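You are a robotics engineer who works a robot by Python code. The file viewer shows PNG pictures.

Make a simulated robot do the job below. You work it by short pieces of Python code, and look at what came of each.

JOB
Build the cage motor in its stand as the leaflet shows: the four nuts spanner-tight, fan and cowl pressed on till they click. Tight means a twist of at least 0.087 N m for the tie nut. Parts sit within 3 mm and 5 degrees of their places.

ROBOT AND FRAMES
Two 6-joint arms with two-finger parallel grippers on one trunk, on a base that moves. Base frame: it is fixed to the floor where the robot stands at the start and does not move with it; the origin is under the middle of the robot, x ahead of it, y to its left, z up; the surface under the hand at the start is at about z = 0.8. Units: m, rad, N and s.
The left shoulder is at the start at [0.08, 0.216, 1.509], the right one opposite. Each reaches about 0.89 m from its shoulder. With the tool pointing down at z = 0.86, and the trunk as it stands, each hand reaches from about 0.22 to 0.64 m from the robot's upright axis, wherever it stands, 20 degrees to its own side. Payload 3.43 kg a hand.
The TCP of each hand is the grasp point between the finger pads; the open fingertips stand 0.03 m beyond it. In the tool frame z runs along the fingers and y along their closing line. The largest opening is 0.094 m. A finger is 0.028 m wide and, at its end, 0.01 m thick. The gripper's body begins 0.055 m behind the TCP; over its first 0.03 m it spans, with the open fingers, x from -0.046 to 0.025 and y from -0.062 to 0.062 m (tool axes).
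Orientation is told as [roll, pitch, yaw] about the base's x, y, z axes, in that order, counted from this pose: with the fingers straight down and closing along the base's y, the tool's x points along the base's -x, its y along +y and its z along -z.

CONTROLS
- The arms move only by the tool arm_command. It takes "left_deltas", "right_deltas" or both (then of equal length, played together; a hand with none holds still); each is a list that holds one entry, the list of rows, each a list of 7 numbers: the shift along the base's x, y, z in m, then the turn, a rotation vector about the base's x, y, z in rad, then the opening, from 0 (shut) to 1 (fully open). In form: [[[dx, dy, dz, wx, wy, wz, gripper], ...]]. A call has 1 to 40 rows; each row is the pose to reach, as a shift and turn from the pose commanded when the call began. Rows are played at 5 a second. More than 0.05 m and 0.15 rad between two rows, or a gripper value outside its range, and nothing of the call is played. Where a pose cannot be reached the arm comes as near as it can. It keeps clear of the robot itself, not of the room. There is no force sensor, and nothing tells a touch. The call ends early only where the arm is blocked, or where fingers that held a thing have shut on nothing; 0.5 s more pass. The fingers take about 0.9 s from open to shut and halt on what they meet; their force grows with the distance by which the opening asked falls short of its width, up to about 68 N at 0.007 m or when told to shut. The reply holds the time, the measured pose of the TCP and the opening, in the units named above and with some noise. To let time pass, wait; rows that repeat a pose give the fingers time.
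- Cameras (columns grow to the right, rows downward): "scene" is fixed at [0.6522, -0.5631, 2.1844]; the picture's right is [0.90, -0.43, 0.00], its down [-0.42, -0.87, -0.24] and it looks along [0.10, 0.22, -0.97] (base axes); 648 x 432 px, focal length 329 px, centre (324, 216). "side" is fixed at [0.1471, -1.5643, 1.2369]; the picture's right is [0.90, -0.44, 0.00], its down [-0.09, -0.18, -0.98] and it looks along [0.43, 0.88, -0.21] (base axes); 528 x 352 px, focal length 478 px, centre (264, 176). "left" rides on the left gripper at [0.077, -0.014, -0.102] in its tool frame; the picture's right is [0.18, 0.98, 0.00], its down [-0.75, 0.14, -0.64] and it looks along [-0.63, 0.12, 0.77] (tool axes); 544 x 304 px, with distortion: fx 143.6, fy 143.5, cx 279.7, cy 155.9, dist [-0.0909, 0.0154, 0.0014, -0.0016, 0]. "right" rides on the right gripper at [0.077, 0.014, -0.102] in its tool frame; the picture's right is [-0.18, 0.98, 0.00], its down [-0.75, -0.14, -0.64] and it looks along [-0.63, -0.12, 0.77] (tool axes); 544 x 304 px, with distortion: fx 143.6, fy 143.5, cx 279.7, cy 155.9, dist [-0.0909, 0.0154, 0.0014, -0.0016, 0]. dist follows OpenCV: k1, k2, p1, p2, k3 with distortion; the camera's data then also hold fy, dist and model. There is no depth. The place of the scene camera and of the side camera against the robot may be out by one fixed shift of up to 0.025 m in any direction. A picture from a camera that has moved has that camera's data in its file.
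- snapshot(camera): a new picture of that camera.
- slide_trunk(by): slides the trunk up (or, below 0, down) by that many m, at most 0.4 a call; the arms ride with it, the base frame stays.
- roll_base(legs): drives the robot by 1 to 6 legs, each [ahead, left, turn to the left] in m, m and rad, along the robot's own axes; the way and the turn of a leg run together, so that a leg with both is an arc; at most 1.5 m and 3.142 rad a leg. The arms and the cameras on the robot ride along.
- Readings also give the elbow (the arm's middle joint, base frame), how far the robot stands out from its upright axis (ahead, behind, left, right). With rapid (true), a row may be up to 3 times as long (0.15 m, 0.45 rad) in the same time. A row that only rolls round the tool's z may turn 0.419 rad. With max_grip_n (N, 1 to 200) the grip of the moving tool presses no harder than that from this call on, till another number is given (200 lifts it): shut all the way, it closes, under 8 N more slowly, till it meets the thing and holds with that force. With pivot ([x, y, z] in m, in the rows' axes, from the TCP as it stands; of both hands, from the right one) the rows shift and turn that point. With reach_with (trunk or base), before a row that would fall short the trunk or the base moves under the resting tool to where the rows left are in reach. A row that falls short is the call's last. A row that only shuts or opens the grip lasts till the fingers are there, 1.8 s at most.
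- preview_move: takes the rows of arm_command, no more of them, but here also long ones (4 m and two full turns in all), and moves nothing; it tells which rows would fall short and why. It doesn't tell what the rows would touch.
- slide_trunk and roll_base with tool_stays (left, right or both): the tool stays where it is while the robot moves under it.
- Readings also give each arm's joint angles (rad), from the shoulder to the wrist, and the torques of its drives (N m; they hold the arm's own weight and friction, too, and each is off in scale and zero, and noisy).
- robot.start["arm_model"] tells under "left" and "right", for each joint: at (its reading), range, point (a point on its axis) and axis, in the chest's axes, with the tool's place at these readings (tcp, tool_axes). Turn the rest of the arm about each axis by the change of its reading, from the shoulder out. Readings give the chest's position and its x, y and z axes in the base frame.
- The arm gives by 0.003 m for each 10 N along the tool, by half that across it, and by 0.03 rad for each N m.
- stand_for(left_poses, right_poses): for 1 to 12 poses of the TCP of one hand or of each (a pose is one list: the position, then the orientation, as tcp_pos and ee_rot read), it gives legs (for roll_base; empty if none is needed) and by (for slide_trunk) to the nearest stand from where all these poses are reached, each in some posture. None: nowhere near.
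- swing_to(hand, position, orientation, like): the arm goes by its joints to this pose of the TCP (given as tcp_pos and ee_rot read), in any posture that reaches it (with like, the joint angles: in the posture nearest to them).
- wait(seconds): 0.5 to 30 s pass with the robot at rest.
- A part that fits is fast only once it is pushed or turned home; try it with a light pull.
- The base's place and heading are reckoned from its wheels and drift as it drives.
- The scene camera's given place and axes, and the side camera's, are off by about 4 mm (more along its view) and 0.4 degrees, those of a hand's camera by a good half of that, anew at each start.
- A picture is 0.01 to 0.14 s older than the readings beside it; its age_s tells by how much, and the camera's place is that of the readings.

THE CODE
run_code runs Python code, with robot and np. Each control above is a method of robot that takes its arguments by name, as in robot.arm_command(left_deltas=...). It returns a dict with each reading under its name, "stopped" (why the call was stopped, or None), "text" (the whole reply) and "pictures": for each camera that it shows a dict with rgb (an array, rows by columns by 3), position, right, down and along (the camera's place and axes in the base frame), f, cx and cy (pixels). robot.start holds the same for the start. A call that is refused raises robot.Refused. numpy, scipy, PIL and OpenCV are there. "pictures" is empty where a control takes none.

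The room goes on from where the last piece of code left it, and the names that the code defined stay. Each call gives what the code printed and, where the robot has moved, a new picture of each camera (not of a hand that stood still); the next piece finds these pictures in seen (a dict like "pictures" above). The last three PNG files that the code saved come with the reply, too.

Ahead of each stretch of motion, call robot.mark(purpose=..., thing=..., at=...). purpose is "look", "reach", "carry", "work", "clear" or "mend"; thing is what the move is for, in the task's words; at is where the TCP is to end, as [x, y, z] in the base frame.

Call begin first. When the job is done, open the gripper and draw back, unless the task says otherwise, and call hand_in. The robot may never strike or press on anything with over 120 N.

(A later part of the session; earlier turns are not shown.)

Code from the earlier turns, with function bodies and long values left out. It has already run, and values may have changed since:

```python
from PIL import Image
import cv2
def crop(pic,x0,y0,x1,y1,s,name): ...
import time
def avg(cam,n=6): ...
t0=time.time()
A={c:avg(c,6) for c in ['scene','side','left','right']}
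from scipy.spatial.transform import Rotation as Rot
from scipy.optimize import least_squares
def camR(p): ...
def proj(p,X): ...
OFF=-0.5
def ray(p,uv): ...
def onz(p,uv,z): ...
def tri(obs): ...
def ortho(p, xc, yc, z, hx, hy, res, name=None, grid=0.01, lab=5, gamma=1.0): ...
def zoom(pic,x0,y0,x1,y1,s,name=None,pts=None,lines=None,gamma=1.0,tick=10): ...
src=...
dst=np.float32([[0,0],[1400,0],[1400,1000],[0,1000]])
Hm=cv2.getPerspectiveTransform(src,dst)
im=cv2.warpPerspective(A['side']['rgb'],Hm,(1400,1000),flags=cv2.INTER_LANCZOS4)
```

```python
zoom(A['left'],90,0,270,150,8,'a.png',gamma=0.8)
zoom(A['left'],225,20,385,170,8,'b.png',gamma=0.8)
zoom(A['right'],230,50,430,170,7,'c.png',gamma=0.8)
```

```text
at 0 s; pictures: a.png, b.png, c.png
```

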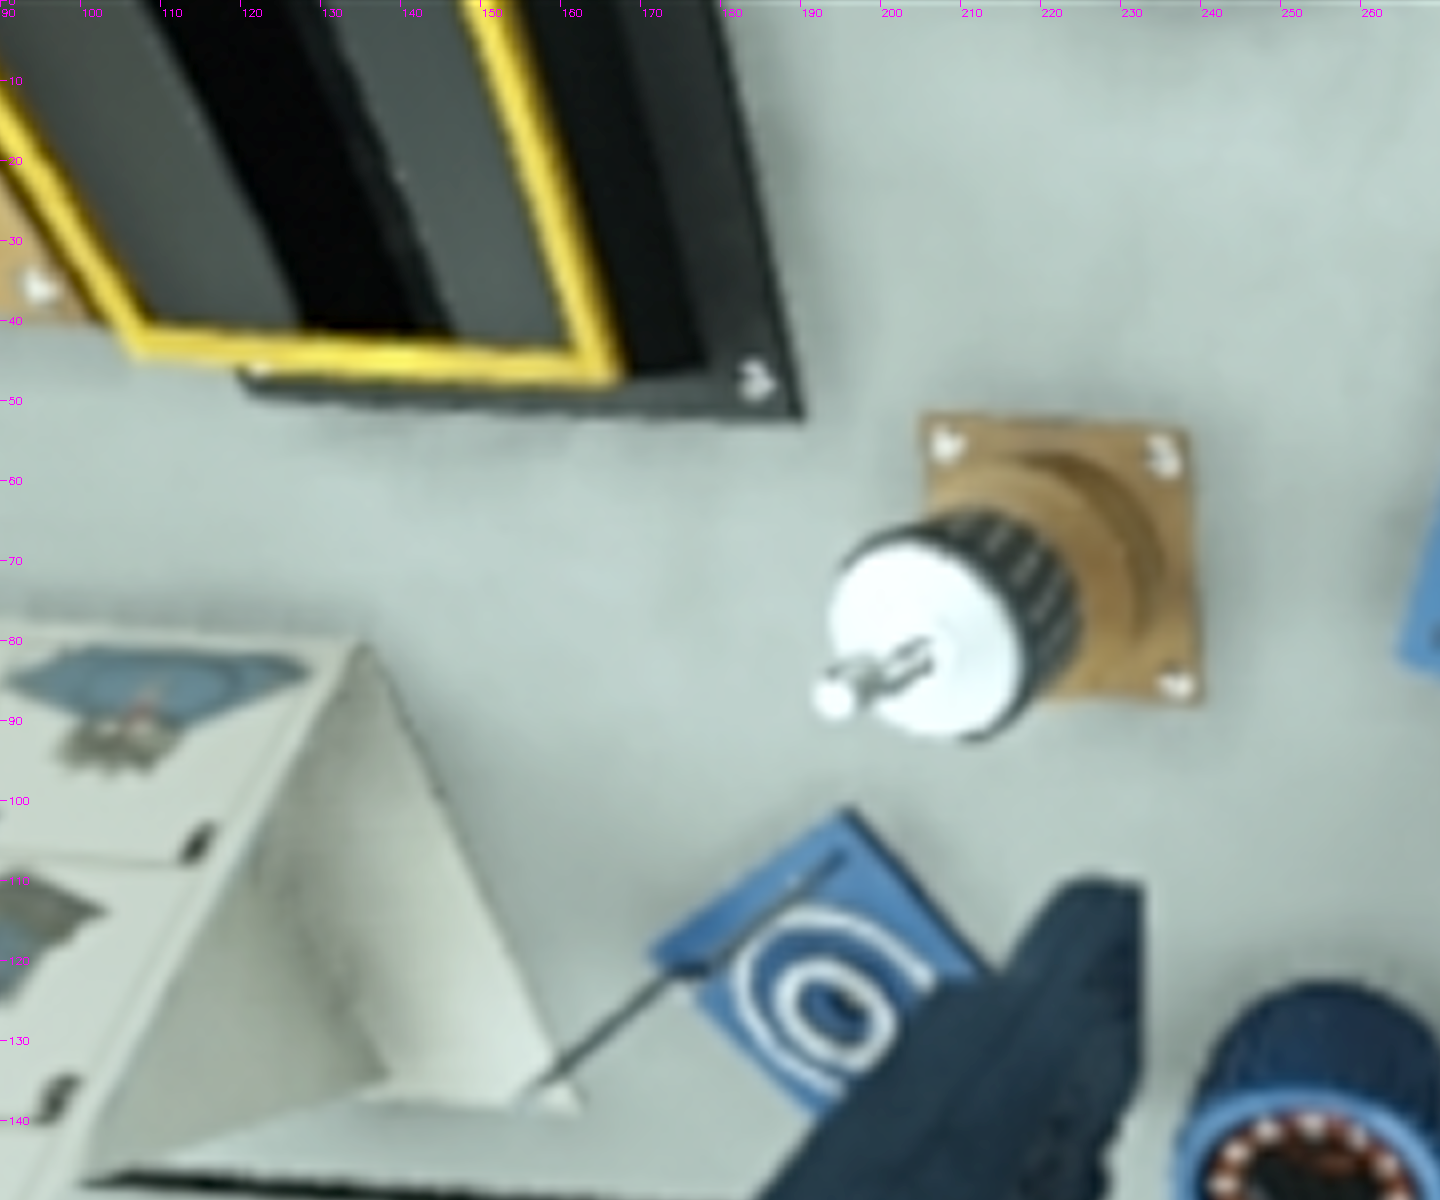

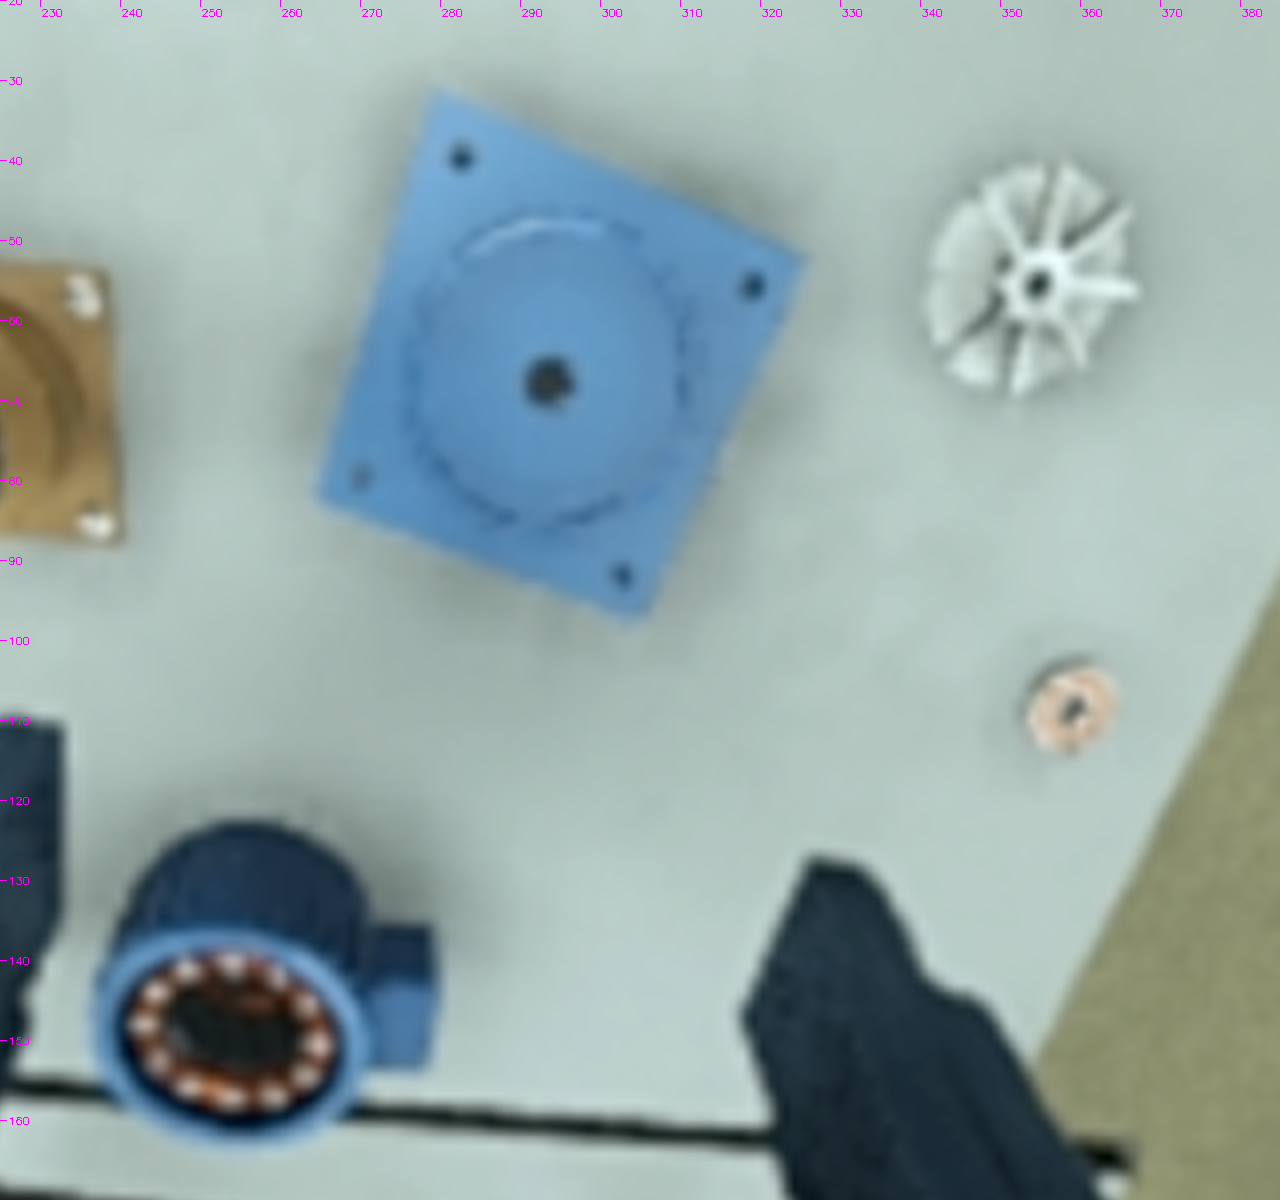

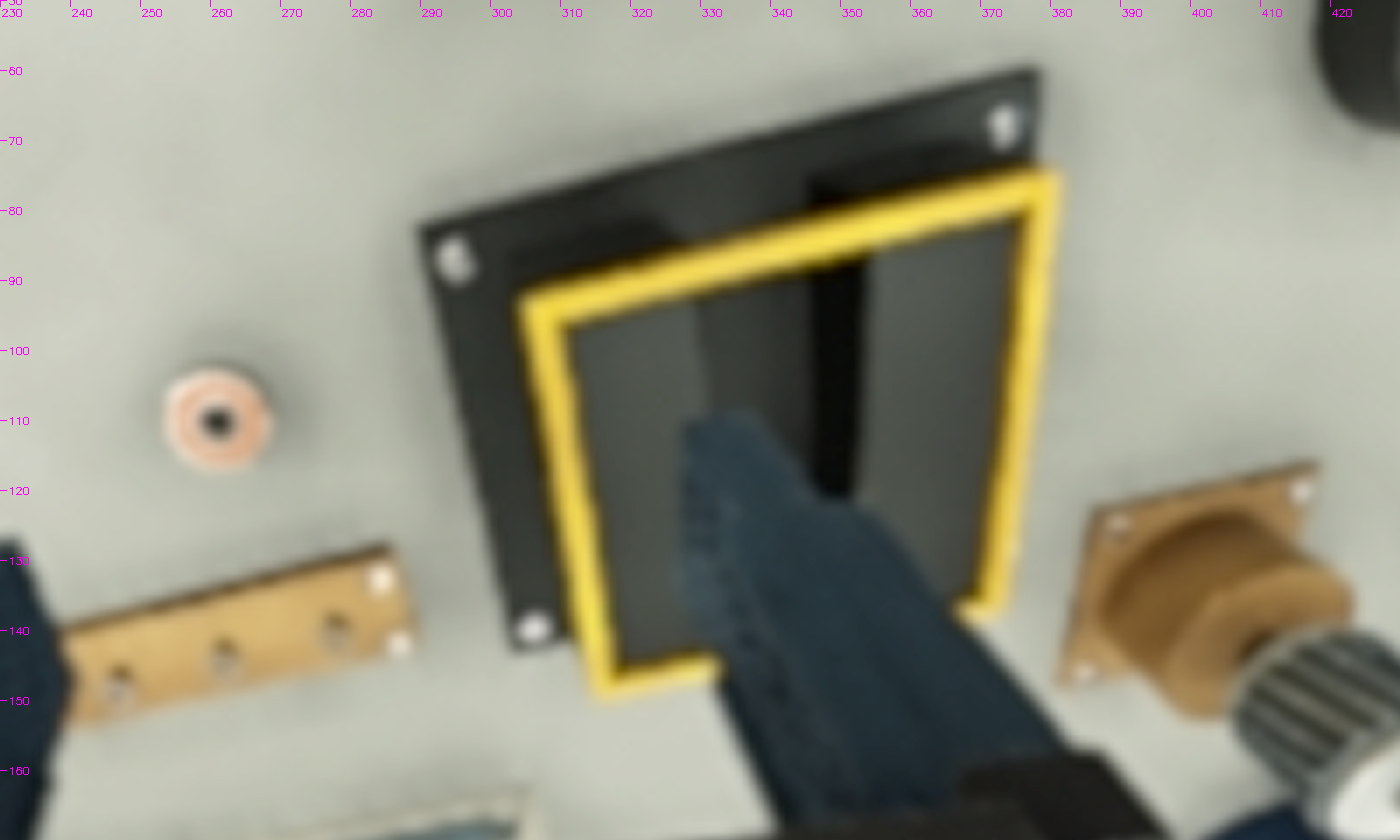

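```python
zoom(A['right'],380,0,544,210,6,'a.png',gamma=0.8)
zoom(A['side'],150,235,280,340,10,'b.png',gamma=0.8)
zoom(A['scene'],250,270,340,400,9,'c.png',gamma=0.8)
```

```text
at 0 s; pictures: a.png, b.png, c.png
```

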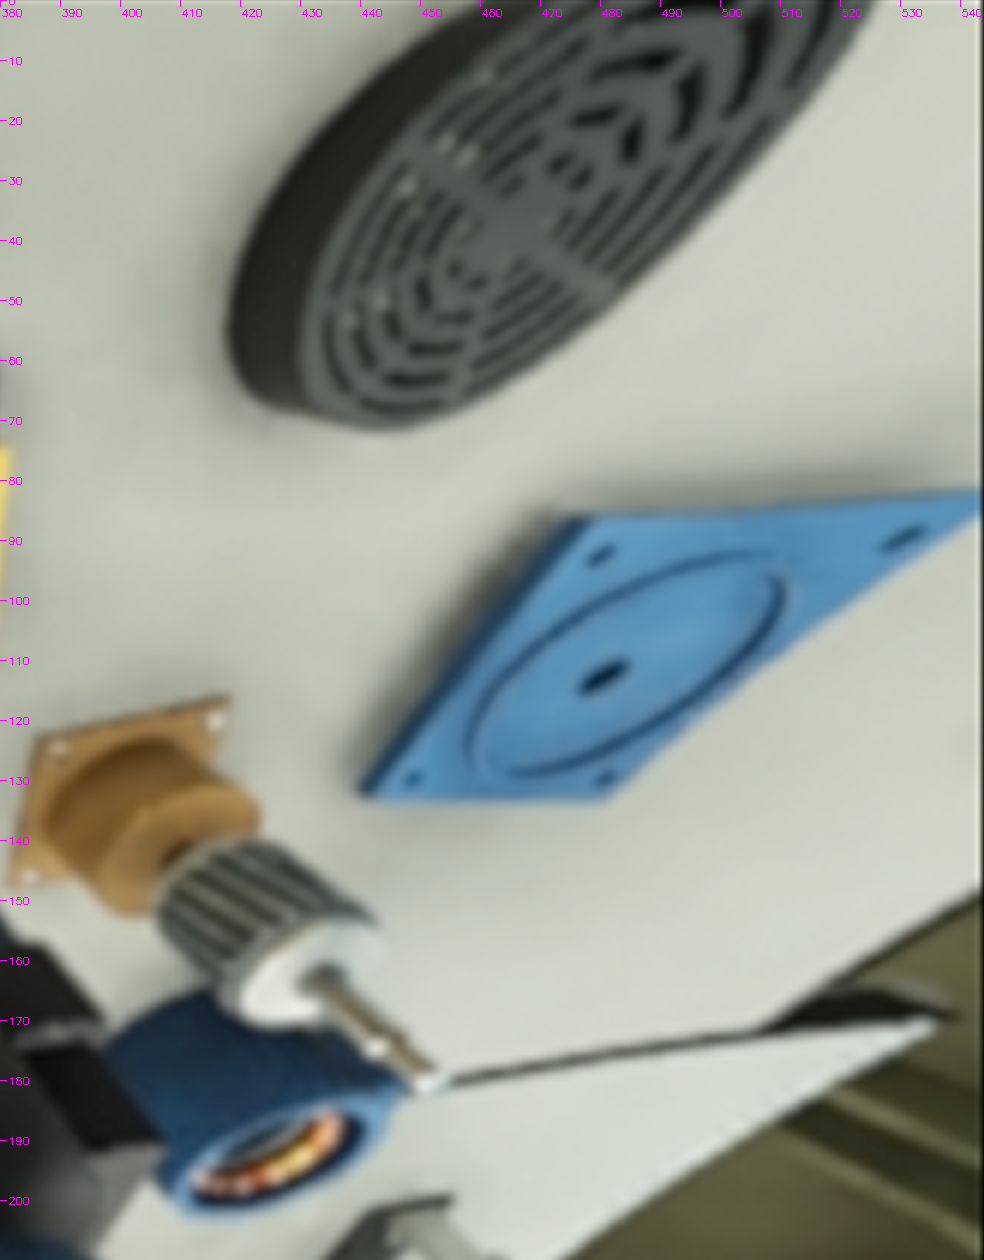

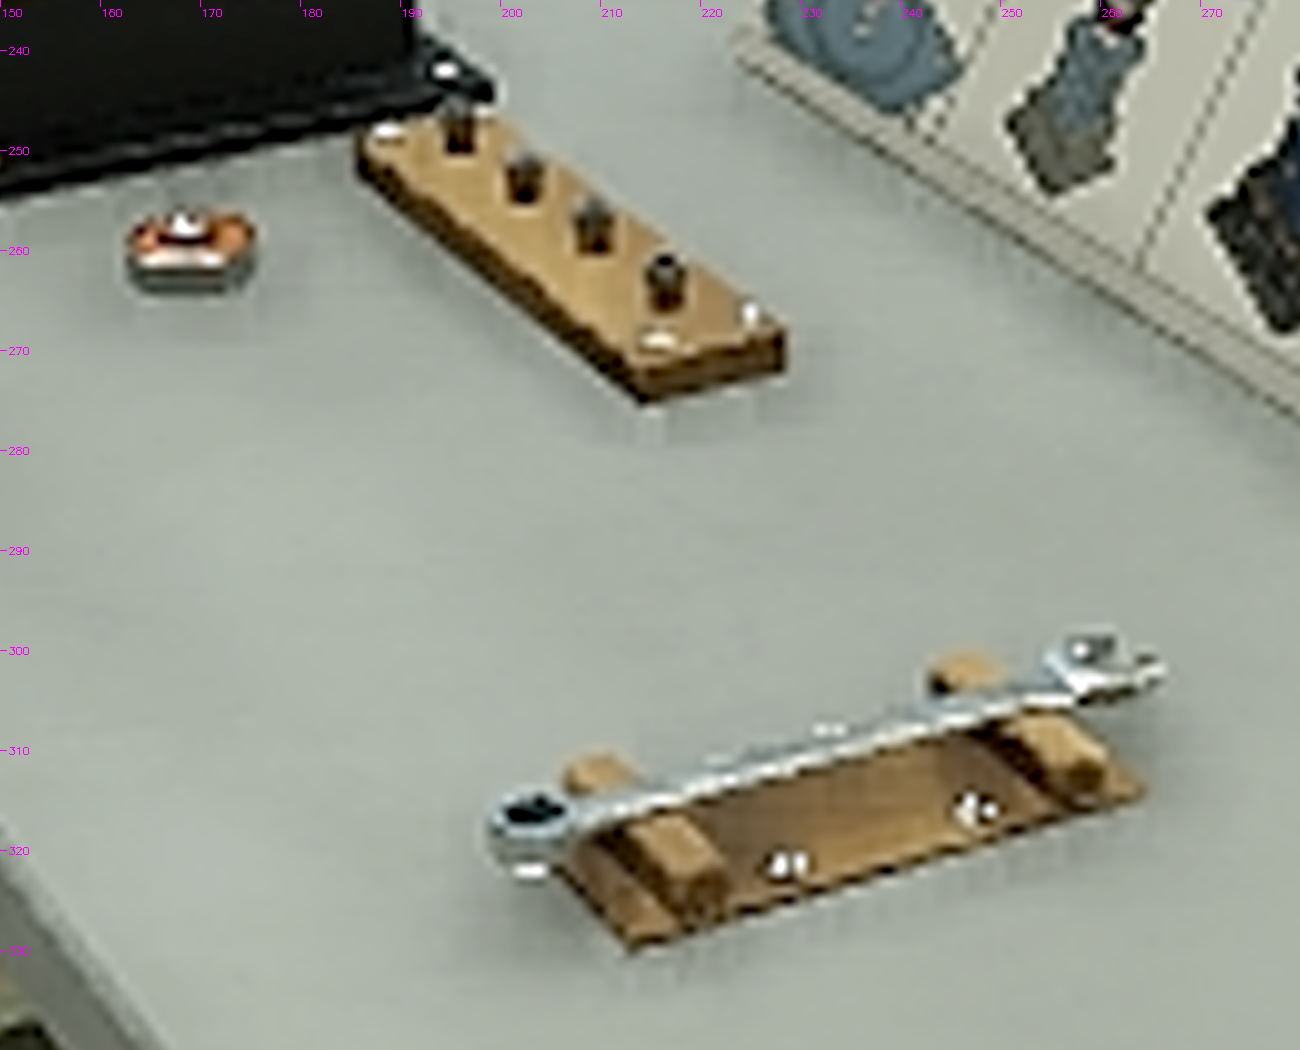

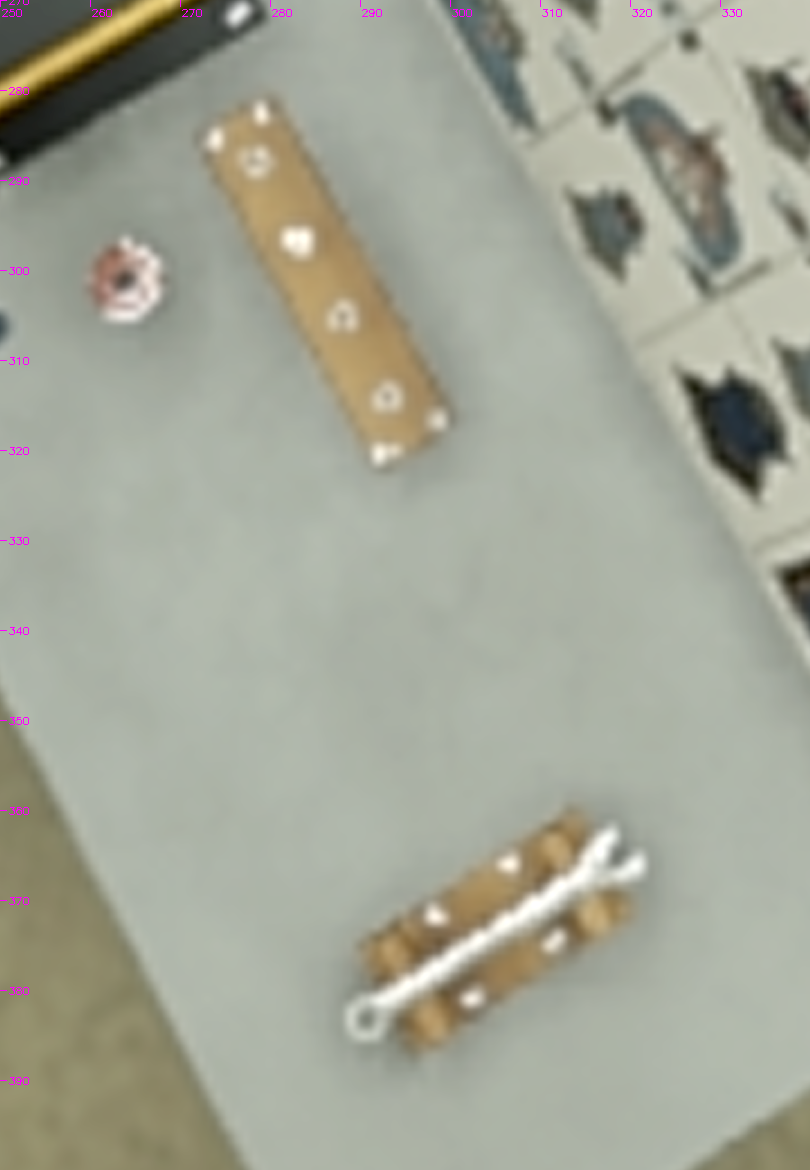

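```python
L1=lambda x,y:('left',(90+x/8,y/8)); L2=lambda x,y:('left',(225+x/8,20+y/8))
R1=lambda x,y:('right',(230+x/7,50+y/7)); R2=lambda x,y:('right',(380+x/6,y/6))
S1=lambda x,y:('side',(110+x/9,160+y/9)); S2=lambda x,y:('side',(150+x/10,235+y/10))
C1=lambda x,y:('scene',(195+x/7,135+y/7)); C2=lambda x,y:('scene',(250+x/9,270+y/9))
L0=lambda x,y:('left',(x/5-.4,y/5-.4))
pts={
'st_scr_FL':[L1(757,380),C1(451,741)],
'st_scr_FR':[R1(534,628),C1(570,955),S1(760,738)],
'st_scr_NR':[R1(455,260),C1(377,1071),S1(345,820)],
'st_scr_NL':[R1(1005,126),S1(187,668)],
'y_FL':[L1(598,366),R1(990,607),C1(442,755),S1(572,487)],
'y_FR':[L1(138,343),R1(606,687),C1(541,928),S1(716,580)],
'y_NR':[R1(541,309),C1(358,1034),S1(338,648)],
'y_NL':[R1(1042,191),C1(264,857),S1(217,544)],
'rh_NL':[L1(1163,456),R2(216,720),C1(377,569)],
'rh_NR':[L1(946,443),R2(59,748),C1(433,658)],
'rh_FL':[L1(1177,684),C1(471,519)],
'rh_FR':[R2(30,876),C1(523,603),S1(733,533)],
'rot_top':[L1(834,698),R2(428,1082),S1(596,95)],
'ts_c':[L2(549,381),R2(602,677),C1(287,371),S1(388,386)],
'ts_NR':[L2(461,157),R2(601,555),C1(232,453)],
'ts_NL':[L2(753,286),R2(903,539),C1(206,322)],
'ts_FR':[L2(362,476),R2(413,778),C1(371,414)],
'ts_FL':[L2(622,575),R2(606,777),C1(343,290)],
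'b1':[R1(218,421),C2(125,279),S2(188,232)],
'b2':[L2(1073,711),C1(260,58)],
'fan':[L2(1038,284),C1(130,229)],
'nb_FL':[L1(40,288),R1(399,644),C2(261,112)],
'nb_NL':[L0(416,91),R1(381,579),C2(215,139),S2(387,132)],
'nb_NR':[C2(382,453),S2(659,340)],
'nb_FR':[C2(438,419),S2(752,314)],
'n1':[L0(364,126),R1(337,636),C2(256,160),S2(458,112)],
'n2':[L0(227,97),R1(225,661),C2(298,240),S2(524,163)],
'n3':[L0(58,51),R1(119,686),C2(343,316),S2(594,211)],
'n4':[C2(387,397),S2(665,265)],
'ring':[C2(366,1018),S2(533,810)],
'sp_s1':[C2(472,997),S2(788,864)],
'sp_s2':[C2(555,939),S2(975,809)],
'cowl':[R2(515,222),C1(137,670)],
'ls_c':[L1(834,1012),C1(761,595)],
'ls_N':[L1(843,810),C1(641,639),S1(941,547)],
'leaf':[L1(362,640),C1(697,905),S2(737,58)],
}
names=list(pts); cams=['scene','side','left','right']
def adj(p,d):
    q=dict(p); R=Rot.from_rotvec(d[3:6]).as_matrix(); M=camR(p)@R.T
    q['position']=p['position']+d[:3]; q['right'],q['down'],q['along']=M; return q
X0=np.array([tri([(A[c],uv) for c,uv in pts[n]])[0] for n in names])
def res(v):
    sh=v[24:27]
    cs={c:adj(A[c],v[6*i:6*i+6]+(np.r_[sh,0,0,0] if i<2 else 0)) for i,c in enumerate(cams)}
    X=v[27:].reshape(-1,3); r=[]
    for n,x in zip(names,X):
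        for c,uv in pts[n]: r+=list((proj(cs[c],x)-uv)/0.3)
    for i in range(4):
        s=(0.004,0.007) if i<2 else (0.002,0.004)
        r+=list(v[6*i:6*i+3]/s[0])+list(v[6*i+3:6*i+6]/s[1])
    r+=list(sh/0.012)
    return np.array(r)
for OFF in (0,-0.5):
    sol=least_squares(res,np.r_[np.zeros(27),X0.ravel()],loss='soft_l1')
    print(OFF,sol.cost); print(sol.x[:24].reshape(4,6),sol.x[24:27])
v=sol.x
B={c:adj(A[c],v[6*i:6*i+6]+(np.r_[v[24:27],0,0,0] if i<2 else 0)) for i,c in enumerate(cams)}
XP=dict(zip(names,v[27:].reshape(-1,3)))
for n in names: print(n,XP[n],[np.round(proj(B[c],XP[n])-uv,1).tolist() for c,uv in pts[n]])
```

```text
0 36.92933619850763
[[-0.0002 -0.0009 -0.0004 -0.0046  0.0007  0.0009]
 [-0.0005  0.0015  0.0014 -0.0004  0.0062  0.0003]
 [ 0.0002  0.0008  0.0017  0.0026 -0.0012  0.002 ]
 [-0.     -0.001  -0.0023 -0.002   0.     -0.0013]] [-0.0072  0.0056  0.0107]
-0.5 36.706551328279474
[[-0.0004 -0.0005 -0.0003 -0.0032  0.0003  0.0007]
 [-0.0003  0.0012  0.0013 -0.0001  0.0047  0.0008]
 [ 0.0003  0.0006  0.0016  0.0027 -0.0014  0.0022]
 [-0.0001 -0.0007 -0.0022 -0.0023  0.0007 -0.0016]] [-0.0078  0.0071  0.012 ]
st_scr_FL [ 0.4987 -0.2309  0.8062] [[-0.0, -0.0], [0.1, -0.1]]
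st_scr_FR [ 0.5121 -0.3806  0.8086] [[-0.0, -0.1], [-0.1, -0.1], [0.1, -0.0]]
st_scr_NR [ 0.3851 -0.393   0.8091] [[-0.1, -0.1], [0.4, -0.4], [-0.1, -0.1]]
st_scr_NL [ 0.3727 -0.2446  0.8106] [[0.0, -0.2], [0.7, -0.1]]
y_FL [ 0.4958 -0.2472  0.8533] [[-0.1, 0.0], [0.1, -0.8], [0.1, -0.1], [0.4, -0.1]]
y_FR [ 0.5066 -0.3646  0.8543] [[0.1, -0.3], [-0.1, 0.1], [-0.3, -0.1], [0.5, -0.1]]
y_NR [ 0.3888 -0.3761  0.8539] [[0.1, 0.3], [-0.0, 0.3], [-0.4, 0.2]]
y_NL [ 0.3789 -0.2574  0.8535] [[-0.1, 0.1], [0.0, -0.2], [-0.4, -0.0]]
rh_NL [ 0.5019 -0.1124  0.8066] [[-0.1, -0.0], [0.1, -0.1], [0.7, -0.1]]
rh_NR [ 0.5075 -0.1764  0.8055] [[0.1, -0.3], [-0.3, 0.6], [-0.4, -0.3]]
rh_FL [ 0.5662 -0.1061  0.8088] [[-0.1, -0.2], [0.2, -0.6]]
rh_FR [ 0.5717 -0.1705  0.8055] [[0.0, 0.0], [-0.1, 0.0], [0.1, 0.0]]
rot_top [ 0.5377 -0.1429  0.9585] [[-0.0, 0.0], [0.1, -0.0], [0.1, 0.2]]
ts_c [0.4989 0.0266 0.8195] [[-0.0, 0.1], [0.0, -0.0], [0.1, 0.0], [-0.2, 0.0]]
ts_NR [ 0.4487 -0.0094  0.8197] [[0.2, -0.2], [0.0, 0.1], [0.4, 0.1]]
ts_NL [0.463  0.0781 0.8192] [[0.0, 0.2], [0.0, -0.0], [-0.2, 0.4]]
ts_FR [ 0.5353 -0.0233  0.8195] [[0.1, 0.0], [0.1, -0.0], [0.2, 0.3]]
ts_FL [0.5491 0.0631 0.8198] [[-0.0, 0.0], [-0.1, 0.1], [-0.4, -0.1]]
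b1 [ 0.4179 -0.4687  0.8109] [[0.1, -0.0], [-0.1, 0.1], [0.1, -0.0]]
b2 [0.5623 0.2385 0.812 ] [[-0.1, -0.0], [-0.1, -0.1]]
fan [0.443  0.1611 0.8148] [[0.0, 0.0], [-0.0, 0.1]]
nb_FL [ 0.5055 -0.4272  0.8118] [[-0.2, 0.1], [0.1, -0.9], [0.3, -0.1]]
nb_NL [ 0.4801 -0.4294  0.8126] [[-0.2, 0.7], [0.1, -0.2], [-0.0, 0.1], [-0.2, 0.1]]
nb_NR [ 0.4943 -0.5879  0.8134] [[0.4, -0.0], [-0.2, -0.0]]
nb_FR [ 0.5196 -0.584   0.8134] [[-0.5, 0.0], [0.2, 0.0]]
n1 [ 0.4943 -0.4469  0.8215] [[-0.0, -0.0], [0.1, -0.0], [0.0, 0.1], [0.1, 0.0]]
n2 [ 0.4978 -0.4871  0.8213] [[0.1, -0.2], [-0.1, 0.1], [0.1, -0.0], [0.1, -0.1]]
n3 [ 0.5012 -0.5265  0.8218] [[0.0, 0.0], [-0.1, 0.2], [-0.2, 0.2], [-0.2, -0.0]]
n4 [ 0.5049 -0.566   0.8217] [[-0.2, 0.0], [0.1, 0.0]]
ring [ 0.3927 -0.7932  0.8201] [[-0.1, 0.0], [0.0, 0.0]]
sp_s1 [ 0.4359 -0.8084  0.8061] [[0.3, -0.0], [-0.1, -0.0]]
sp_s2 [ 0.4763 -0.8027  0.8045] [[-0.1, -0.0], [0.0, 0.0]]
cowl [ 0.3447 -0.1136  0.8295] [[-0.0, 0.1], [-0.5, -0.0]]
ls_c [ 0.7054 -0.2338  0.8181] [[0.1, 0.2], [-0.1, 0.4]]
ls_N [ 0.6283 -0.2233  0.807 ] [[-0.0, 0.2], [-0.1, 0.1], [-0.1, 0.1]]
leaf [ 0.5931 -0.3866  0.8006] [[0.0, 0.0], [0.2, 0.1], [-0.2, -0.0]]
at 0 s; pictures: none, as the robot has not moved
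```

```python
def circ(x,y,z,r,n=72):
    a=np.linspace(0,2*np.pi,n+1); return np.stack([x+r*np.cos(a),y+r*np.sin(a),np.full(n+1,z)],1)
def sq(x,y,z,h,yaw,hy=None,n=10):
    hy=h if hy is None else hy
    c=np.array([[h,hy],[-h,hy],[-h,-hy],[h,-hy],[h,hy]]); P_=np.concatenate([np.linspace(c[i],c[i+1],n,endpoint=False) for i in range(4)]+[c[:1]])
    R=np.array([[np.cos(yaw),-np.sin(yaw)],[np.sin(yaw),np.cos(yaw)]])
    return np.c_[P_@R.T+[x,y],np.full(len(P_),z)]
def around(p,X,half,size=600,**k):
    u=proj(p,np.array(X)); s=size/(2*half)
    return zoom(p,u[0]-half,u[1]-half,u[0]+half+1e-6,u[1]+half+1e-6,s,**k)[:size,:size]
def tile(ims,name,cols=2):
    h=max(i.shape[0] for i in ims); w=max(i.shape[1] for i in ims)
    rows=(len(ims)+cols-1)//cols; o=np.zeros((rows*h,cols*w,3),np.uint8)
    for k,i in enumerate(ims): o[k//cols*h:k//cols*h+i.shape[0],k%cols*w:k%cols*w+i.shape[1]]=i
    Image.fromarray(o).save(name)
print(tri([(B['left'],L2(231,1036)[1]),(B['scene'],C1(641,290)[1]),(B['side'],S1(986,222)[1])]))
sx,sy=0.715,-0.043
Ls=[circ(sx,sy,0.8,0.049),circ(sx,sy,0.876,0.049),circ(sx,sy,0.876,0.04),circ(sx,sy,0.87,0.025)]
tile([around(B[c],[sx,sy,0.84],32,lines=Ls,gamma=0.7) for c in cams],'a.png')
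cx_,cy_=0.3447,-0.1136
Ls=[circ(cx_,cy_,0.8,0.047),circ(cx_,cy_,0.83,0.047)]
tile([around(B[c],[cx_,cy_,0.82],h,lines=Ls,gamma=0.7) for c,h in [('scene',20),('side',24),('right',60)]],'b.png')
lx,ly=0.7054,-0.2338
Ls=[sq(lx,ly,0.808,0.054,np.radians(37.3)),circ(lx,ly,0.812,0.04),circ(lx,ly,0.819,0.021),circ(lx,ly,0.819,0.015)]
for k in range(4):
    a=np.radians(37.3+45+90*k); Ls.append([[lx+0.0622*np.cos(a),ly+0.0622*np.sin(a),z] for z in (0.808,0.86,0.905)])
tile([around(B[c],[lx,ly,0.84],h,lines=Ls,gamma=0.7) for c,h in [('scene',24),('side',34),('left',44)]],'c.png')
```

```text
(array([ 0.7175, -0.0413,  0.874 ]), [array([0.14, 0.16]), array([-0.08,  0.14]), array([0.07, 0.02])])
at 0 s; pictures: a.png, b.png, c.png
```

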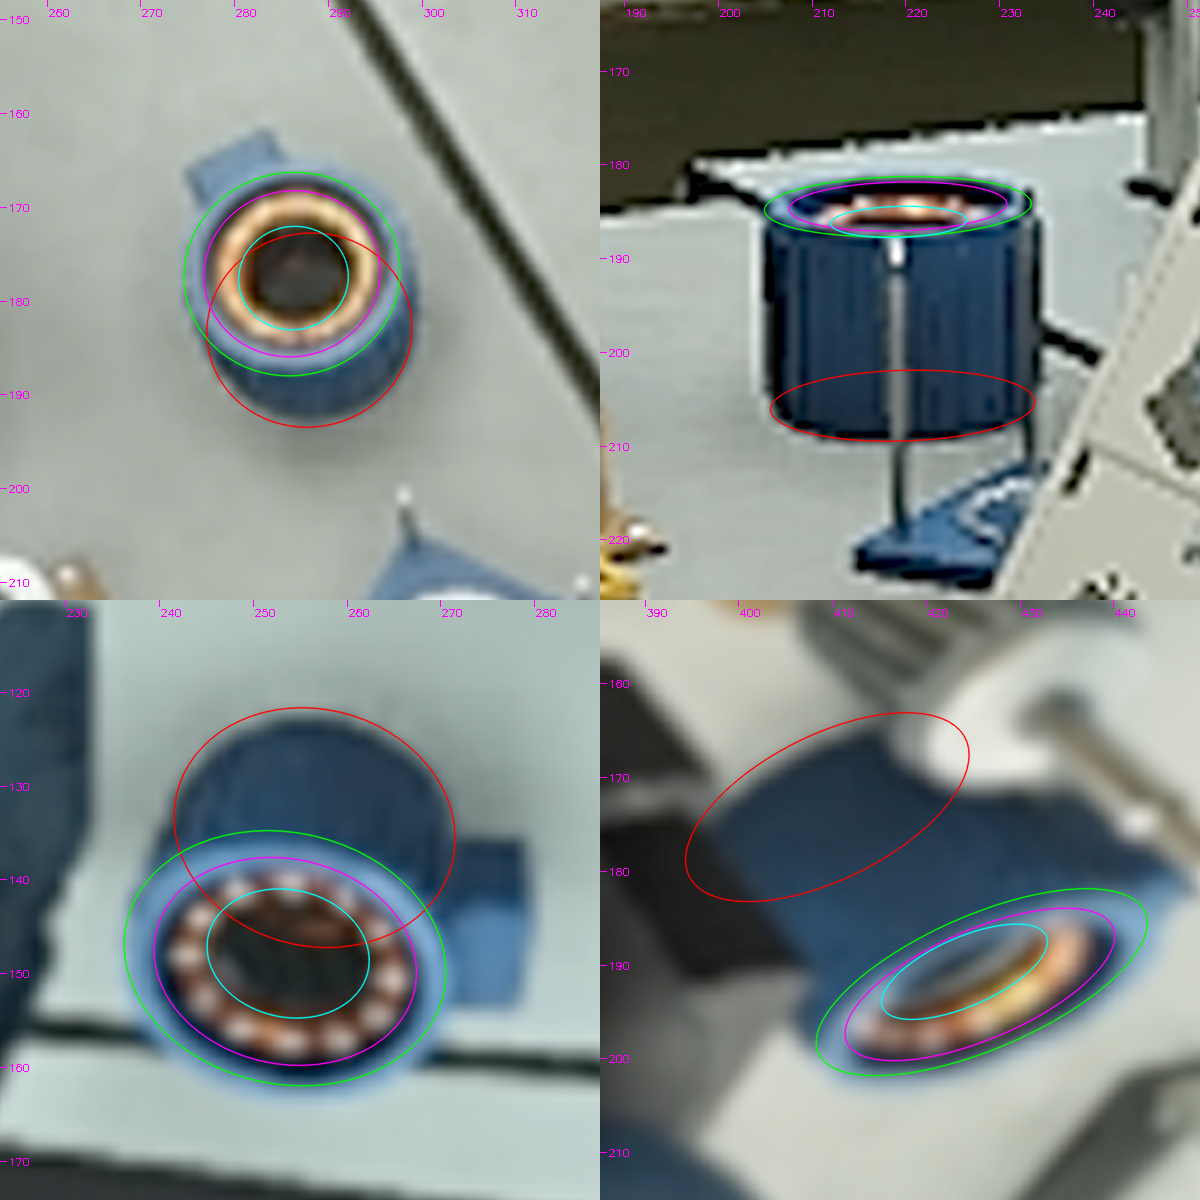

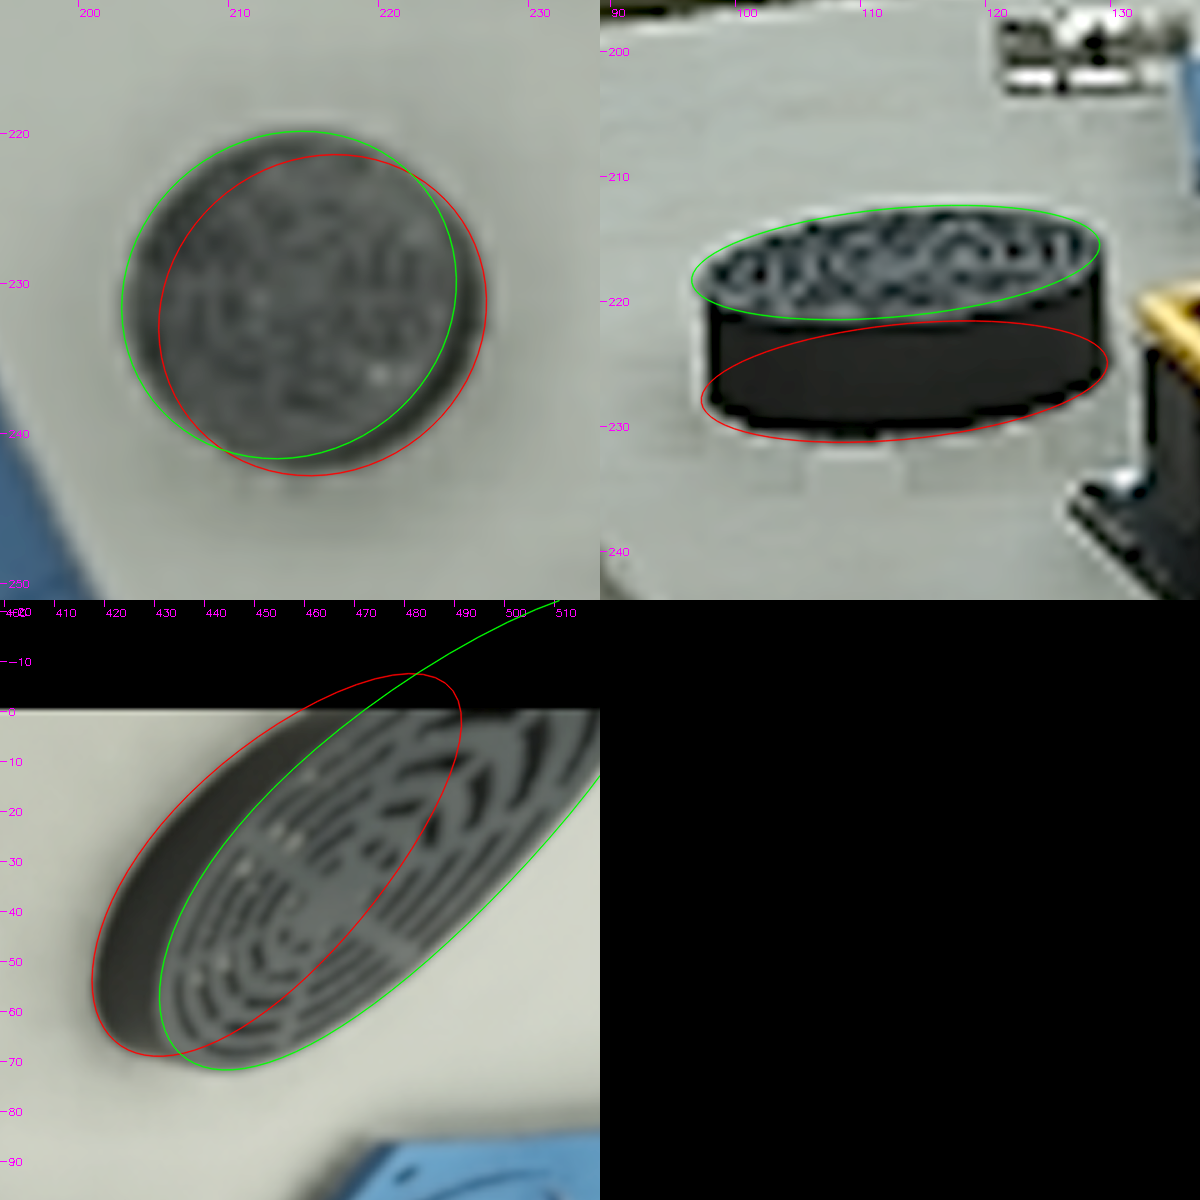

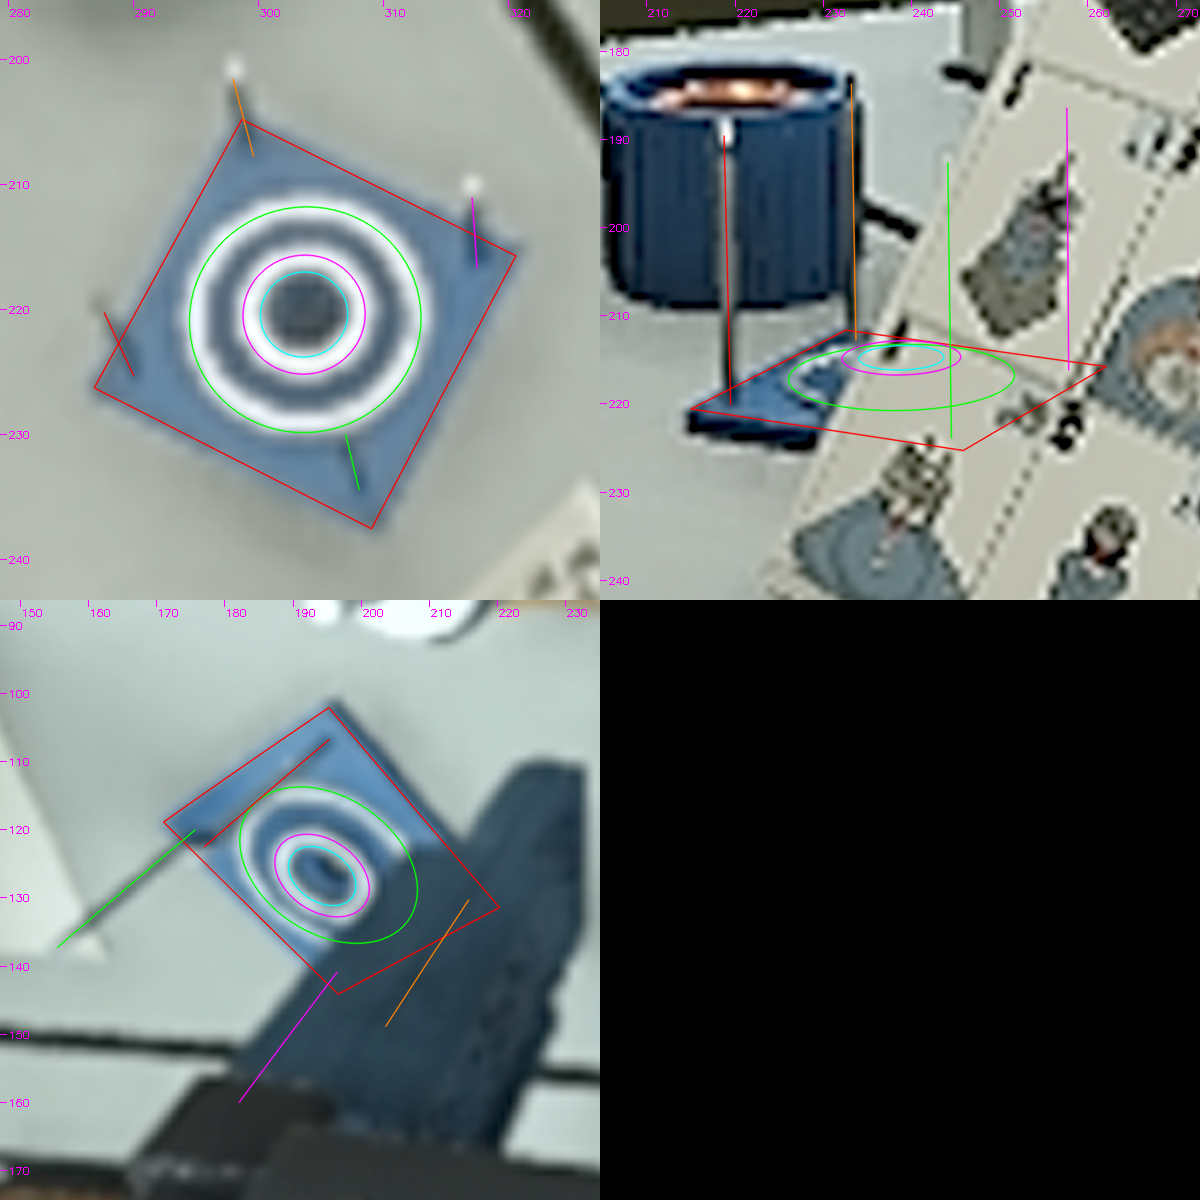

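```python
for i in range(4):
    r=robot.snapshot(camera='right'); p=r['pictures']['right']; print(p['position'],p['right'],p['along'],[k for k in r])
print({k:v for k,v in r.items() if k!='pictures'})
print([m for m in dir(robot) if not m.startswith('_')])
T=np.array([0.3838,-0.4231,1.0])
def tb(x0,x1,hy,z): return sq(T[0]-(x0+x1)/2,T[1],T[2]-z,(x1-x0)/2,0,hy)
Ls=[tb(-.046,.025,.062,-0.055),tb(-.046,.025,.062,-0.085),tb(-.014,.014,.057,0.03)]
zoom(B['side'],100,100,190,205,11,'a.png',lines=Ls,gamma=0.55)
rx,ry=0.5372,-0.142
Ls=[circ(rx,ry,0.9585,0.004),circ(rx,ry,0.943,0.005),circ(rx,ry,0.911,0.024),circ(rx,ry,0.862,0.024),circ(rx,ry,0.845,0.03)]
tile([around(B[c],[rx,ry,0.89],h,lines=Ls,gamma=0.7) for c,h in [('side',28),('right',40),('left',26),('scene',16)]],'b.png')
ims=[]
for n,cs in [('b1',[('scene',8),('right',14),('side',10)]),('b2',[('scene',8),('left',10)])]:
    x,y,z=XP[n]
    ims+=[around(B[c],[x,y,z],h,size=400,lines=[circ(x,y,0.81,0.015),circ(x,y,0.8,0.015),circ(x,y,0.81,0.005)]) for c,h in cs]
x,y,z=XP['fan']
ims+=[around(B[c],[x,y,z],h,size=400,lines=[circ(x,y,0.815,0.03),circ(x,y,0.8,0.03)]) for c,h in [('left',20),('side',12),('scene',10)]]
tile(ims,'c.png',3)
```

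```text
[ 0.308  -0.4081  1.1037] [0.1849 0.9828 0.0009] [ 0.6321 -0.1182 -0.7658] ['stopped', 'text', 'taken', 'pictures']
[ 0.308  -0.4081  1.1037] [0.1849 0.9828 0.0009] [ 0.6321 -0.1182 -0.7658] ['stopped', 'text', 'taken', 'pictures']
[ 0.308  -0.4081  1.1037] [0.1849 0.9828 0.0009] [ 0.6321 -0.1182 -0.7658] ['stopped', 'text', 'taken', 'pictures']
[ 0.308  -0.4081  1.1037] [0.1849 0.9828 0.0009] [ 0.6321 -0.1182 -0.7658] ['stopped', 'text', 'taken', 'pictures']
{'stopped': None, 'text': 'taken', 'taken': ''}
['Refused', 'start']
at 0 s; pictures: a.png, b.png, c.png
```

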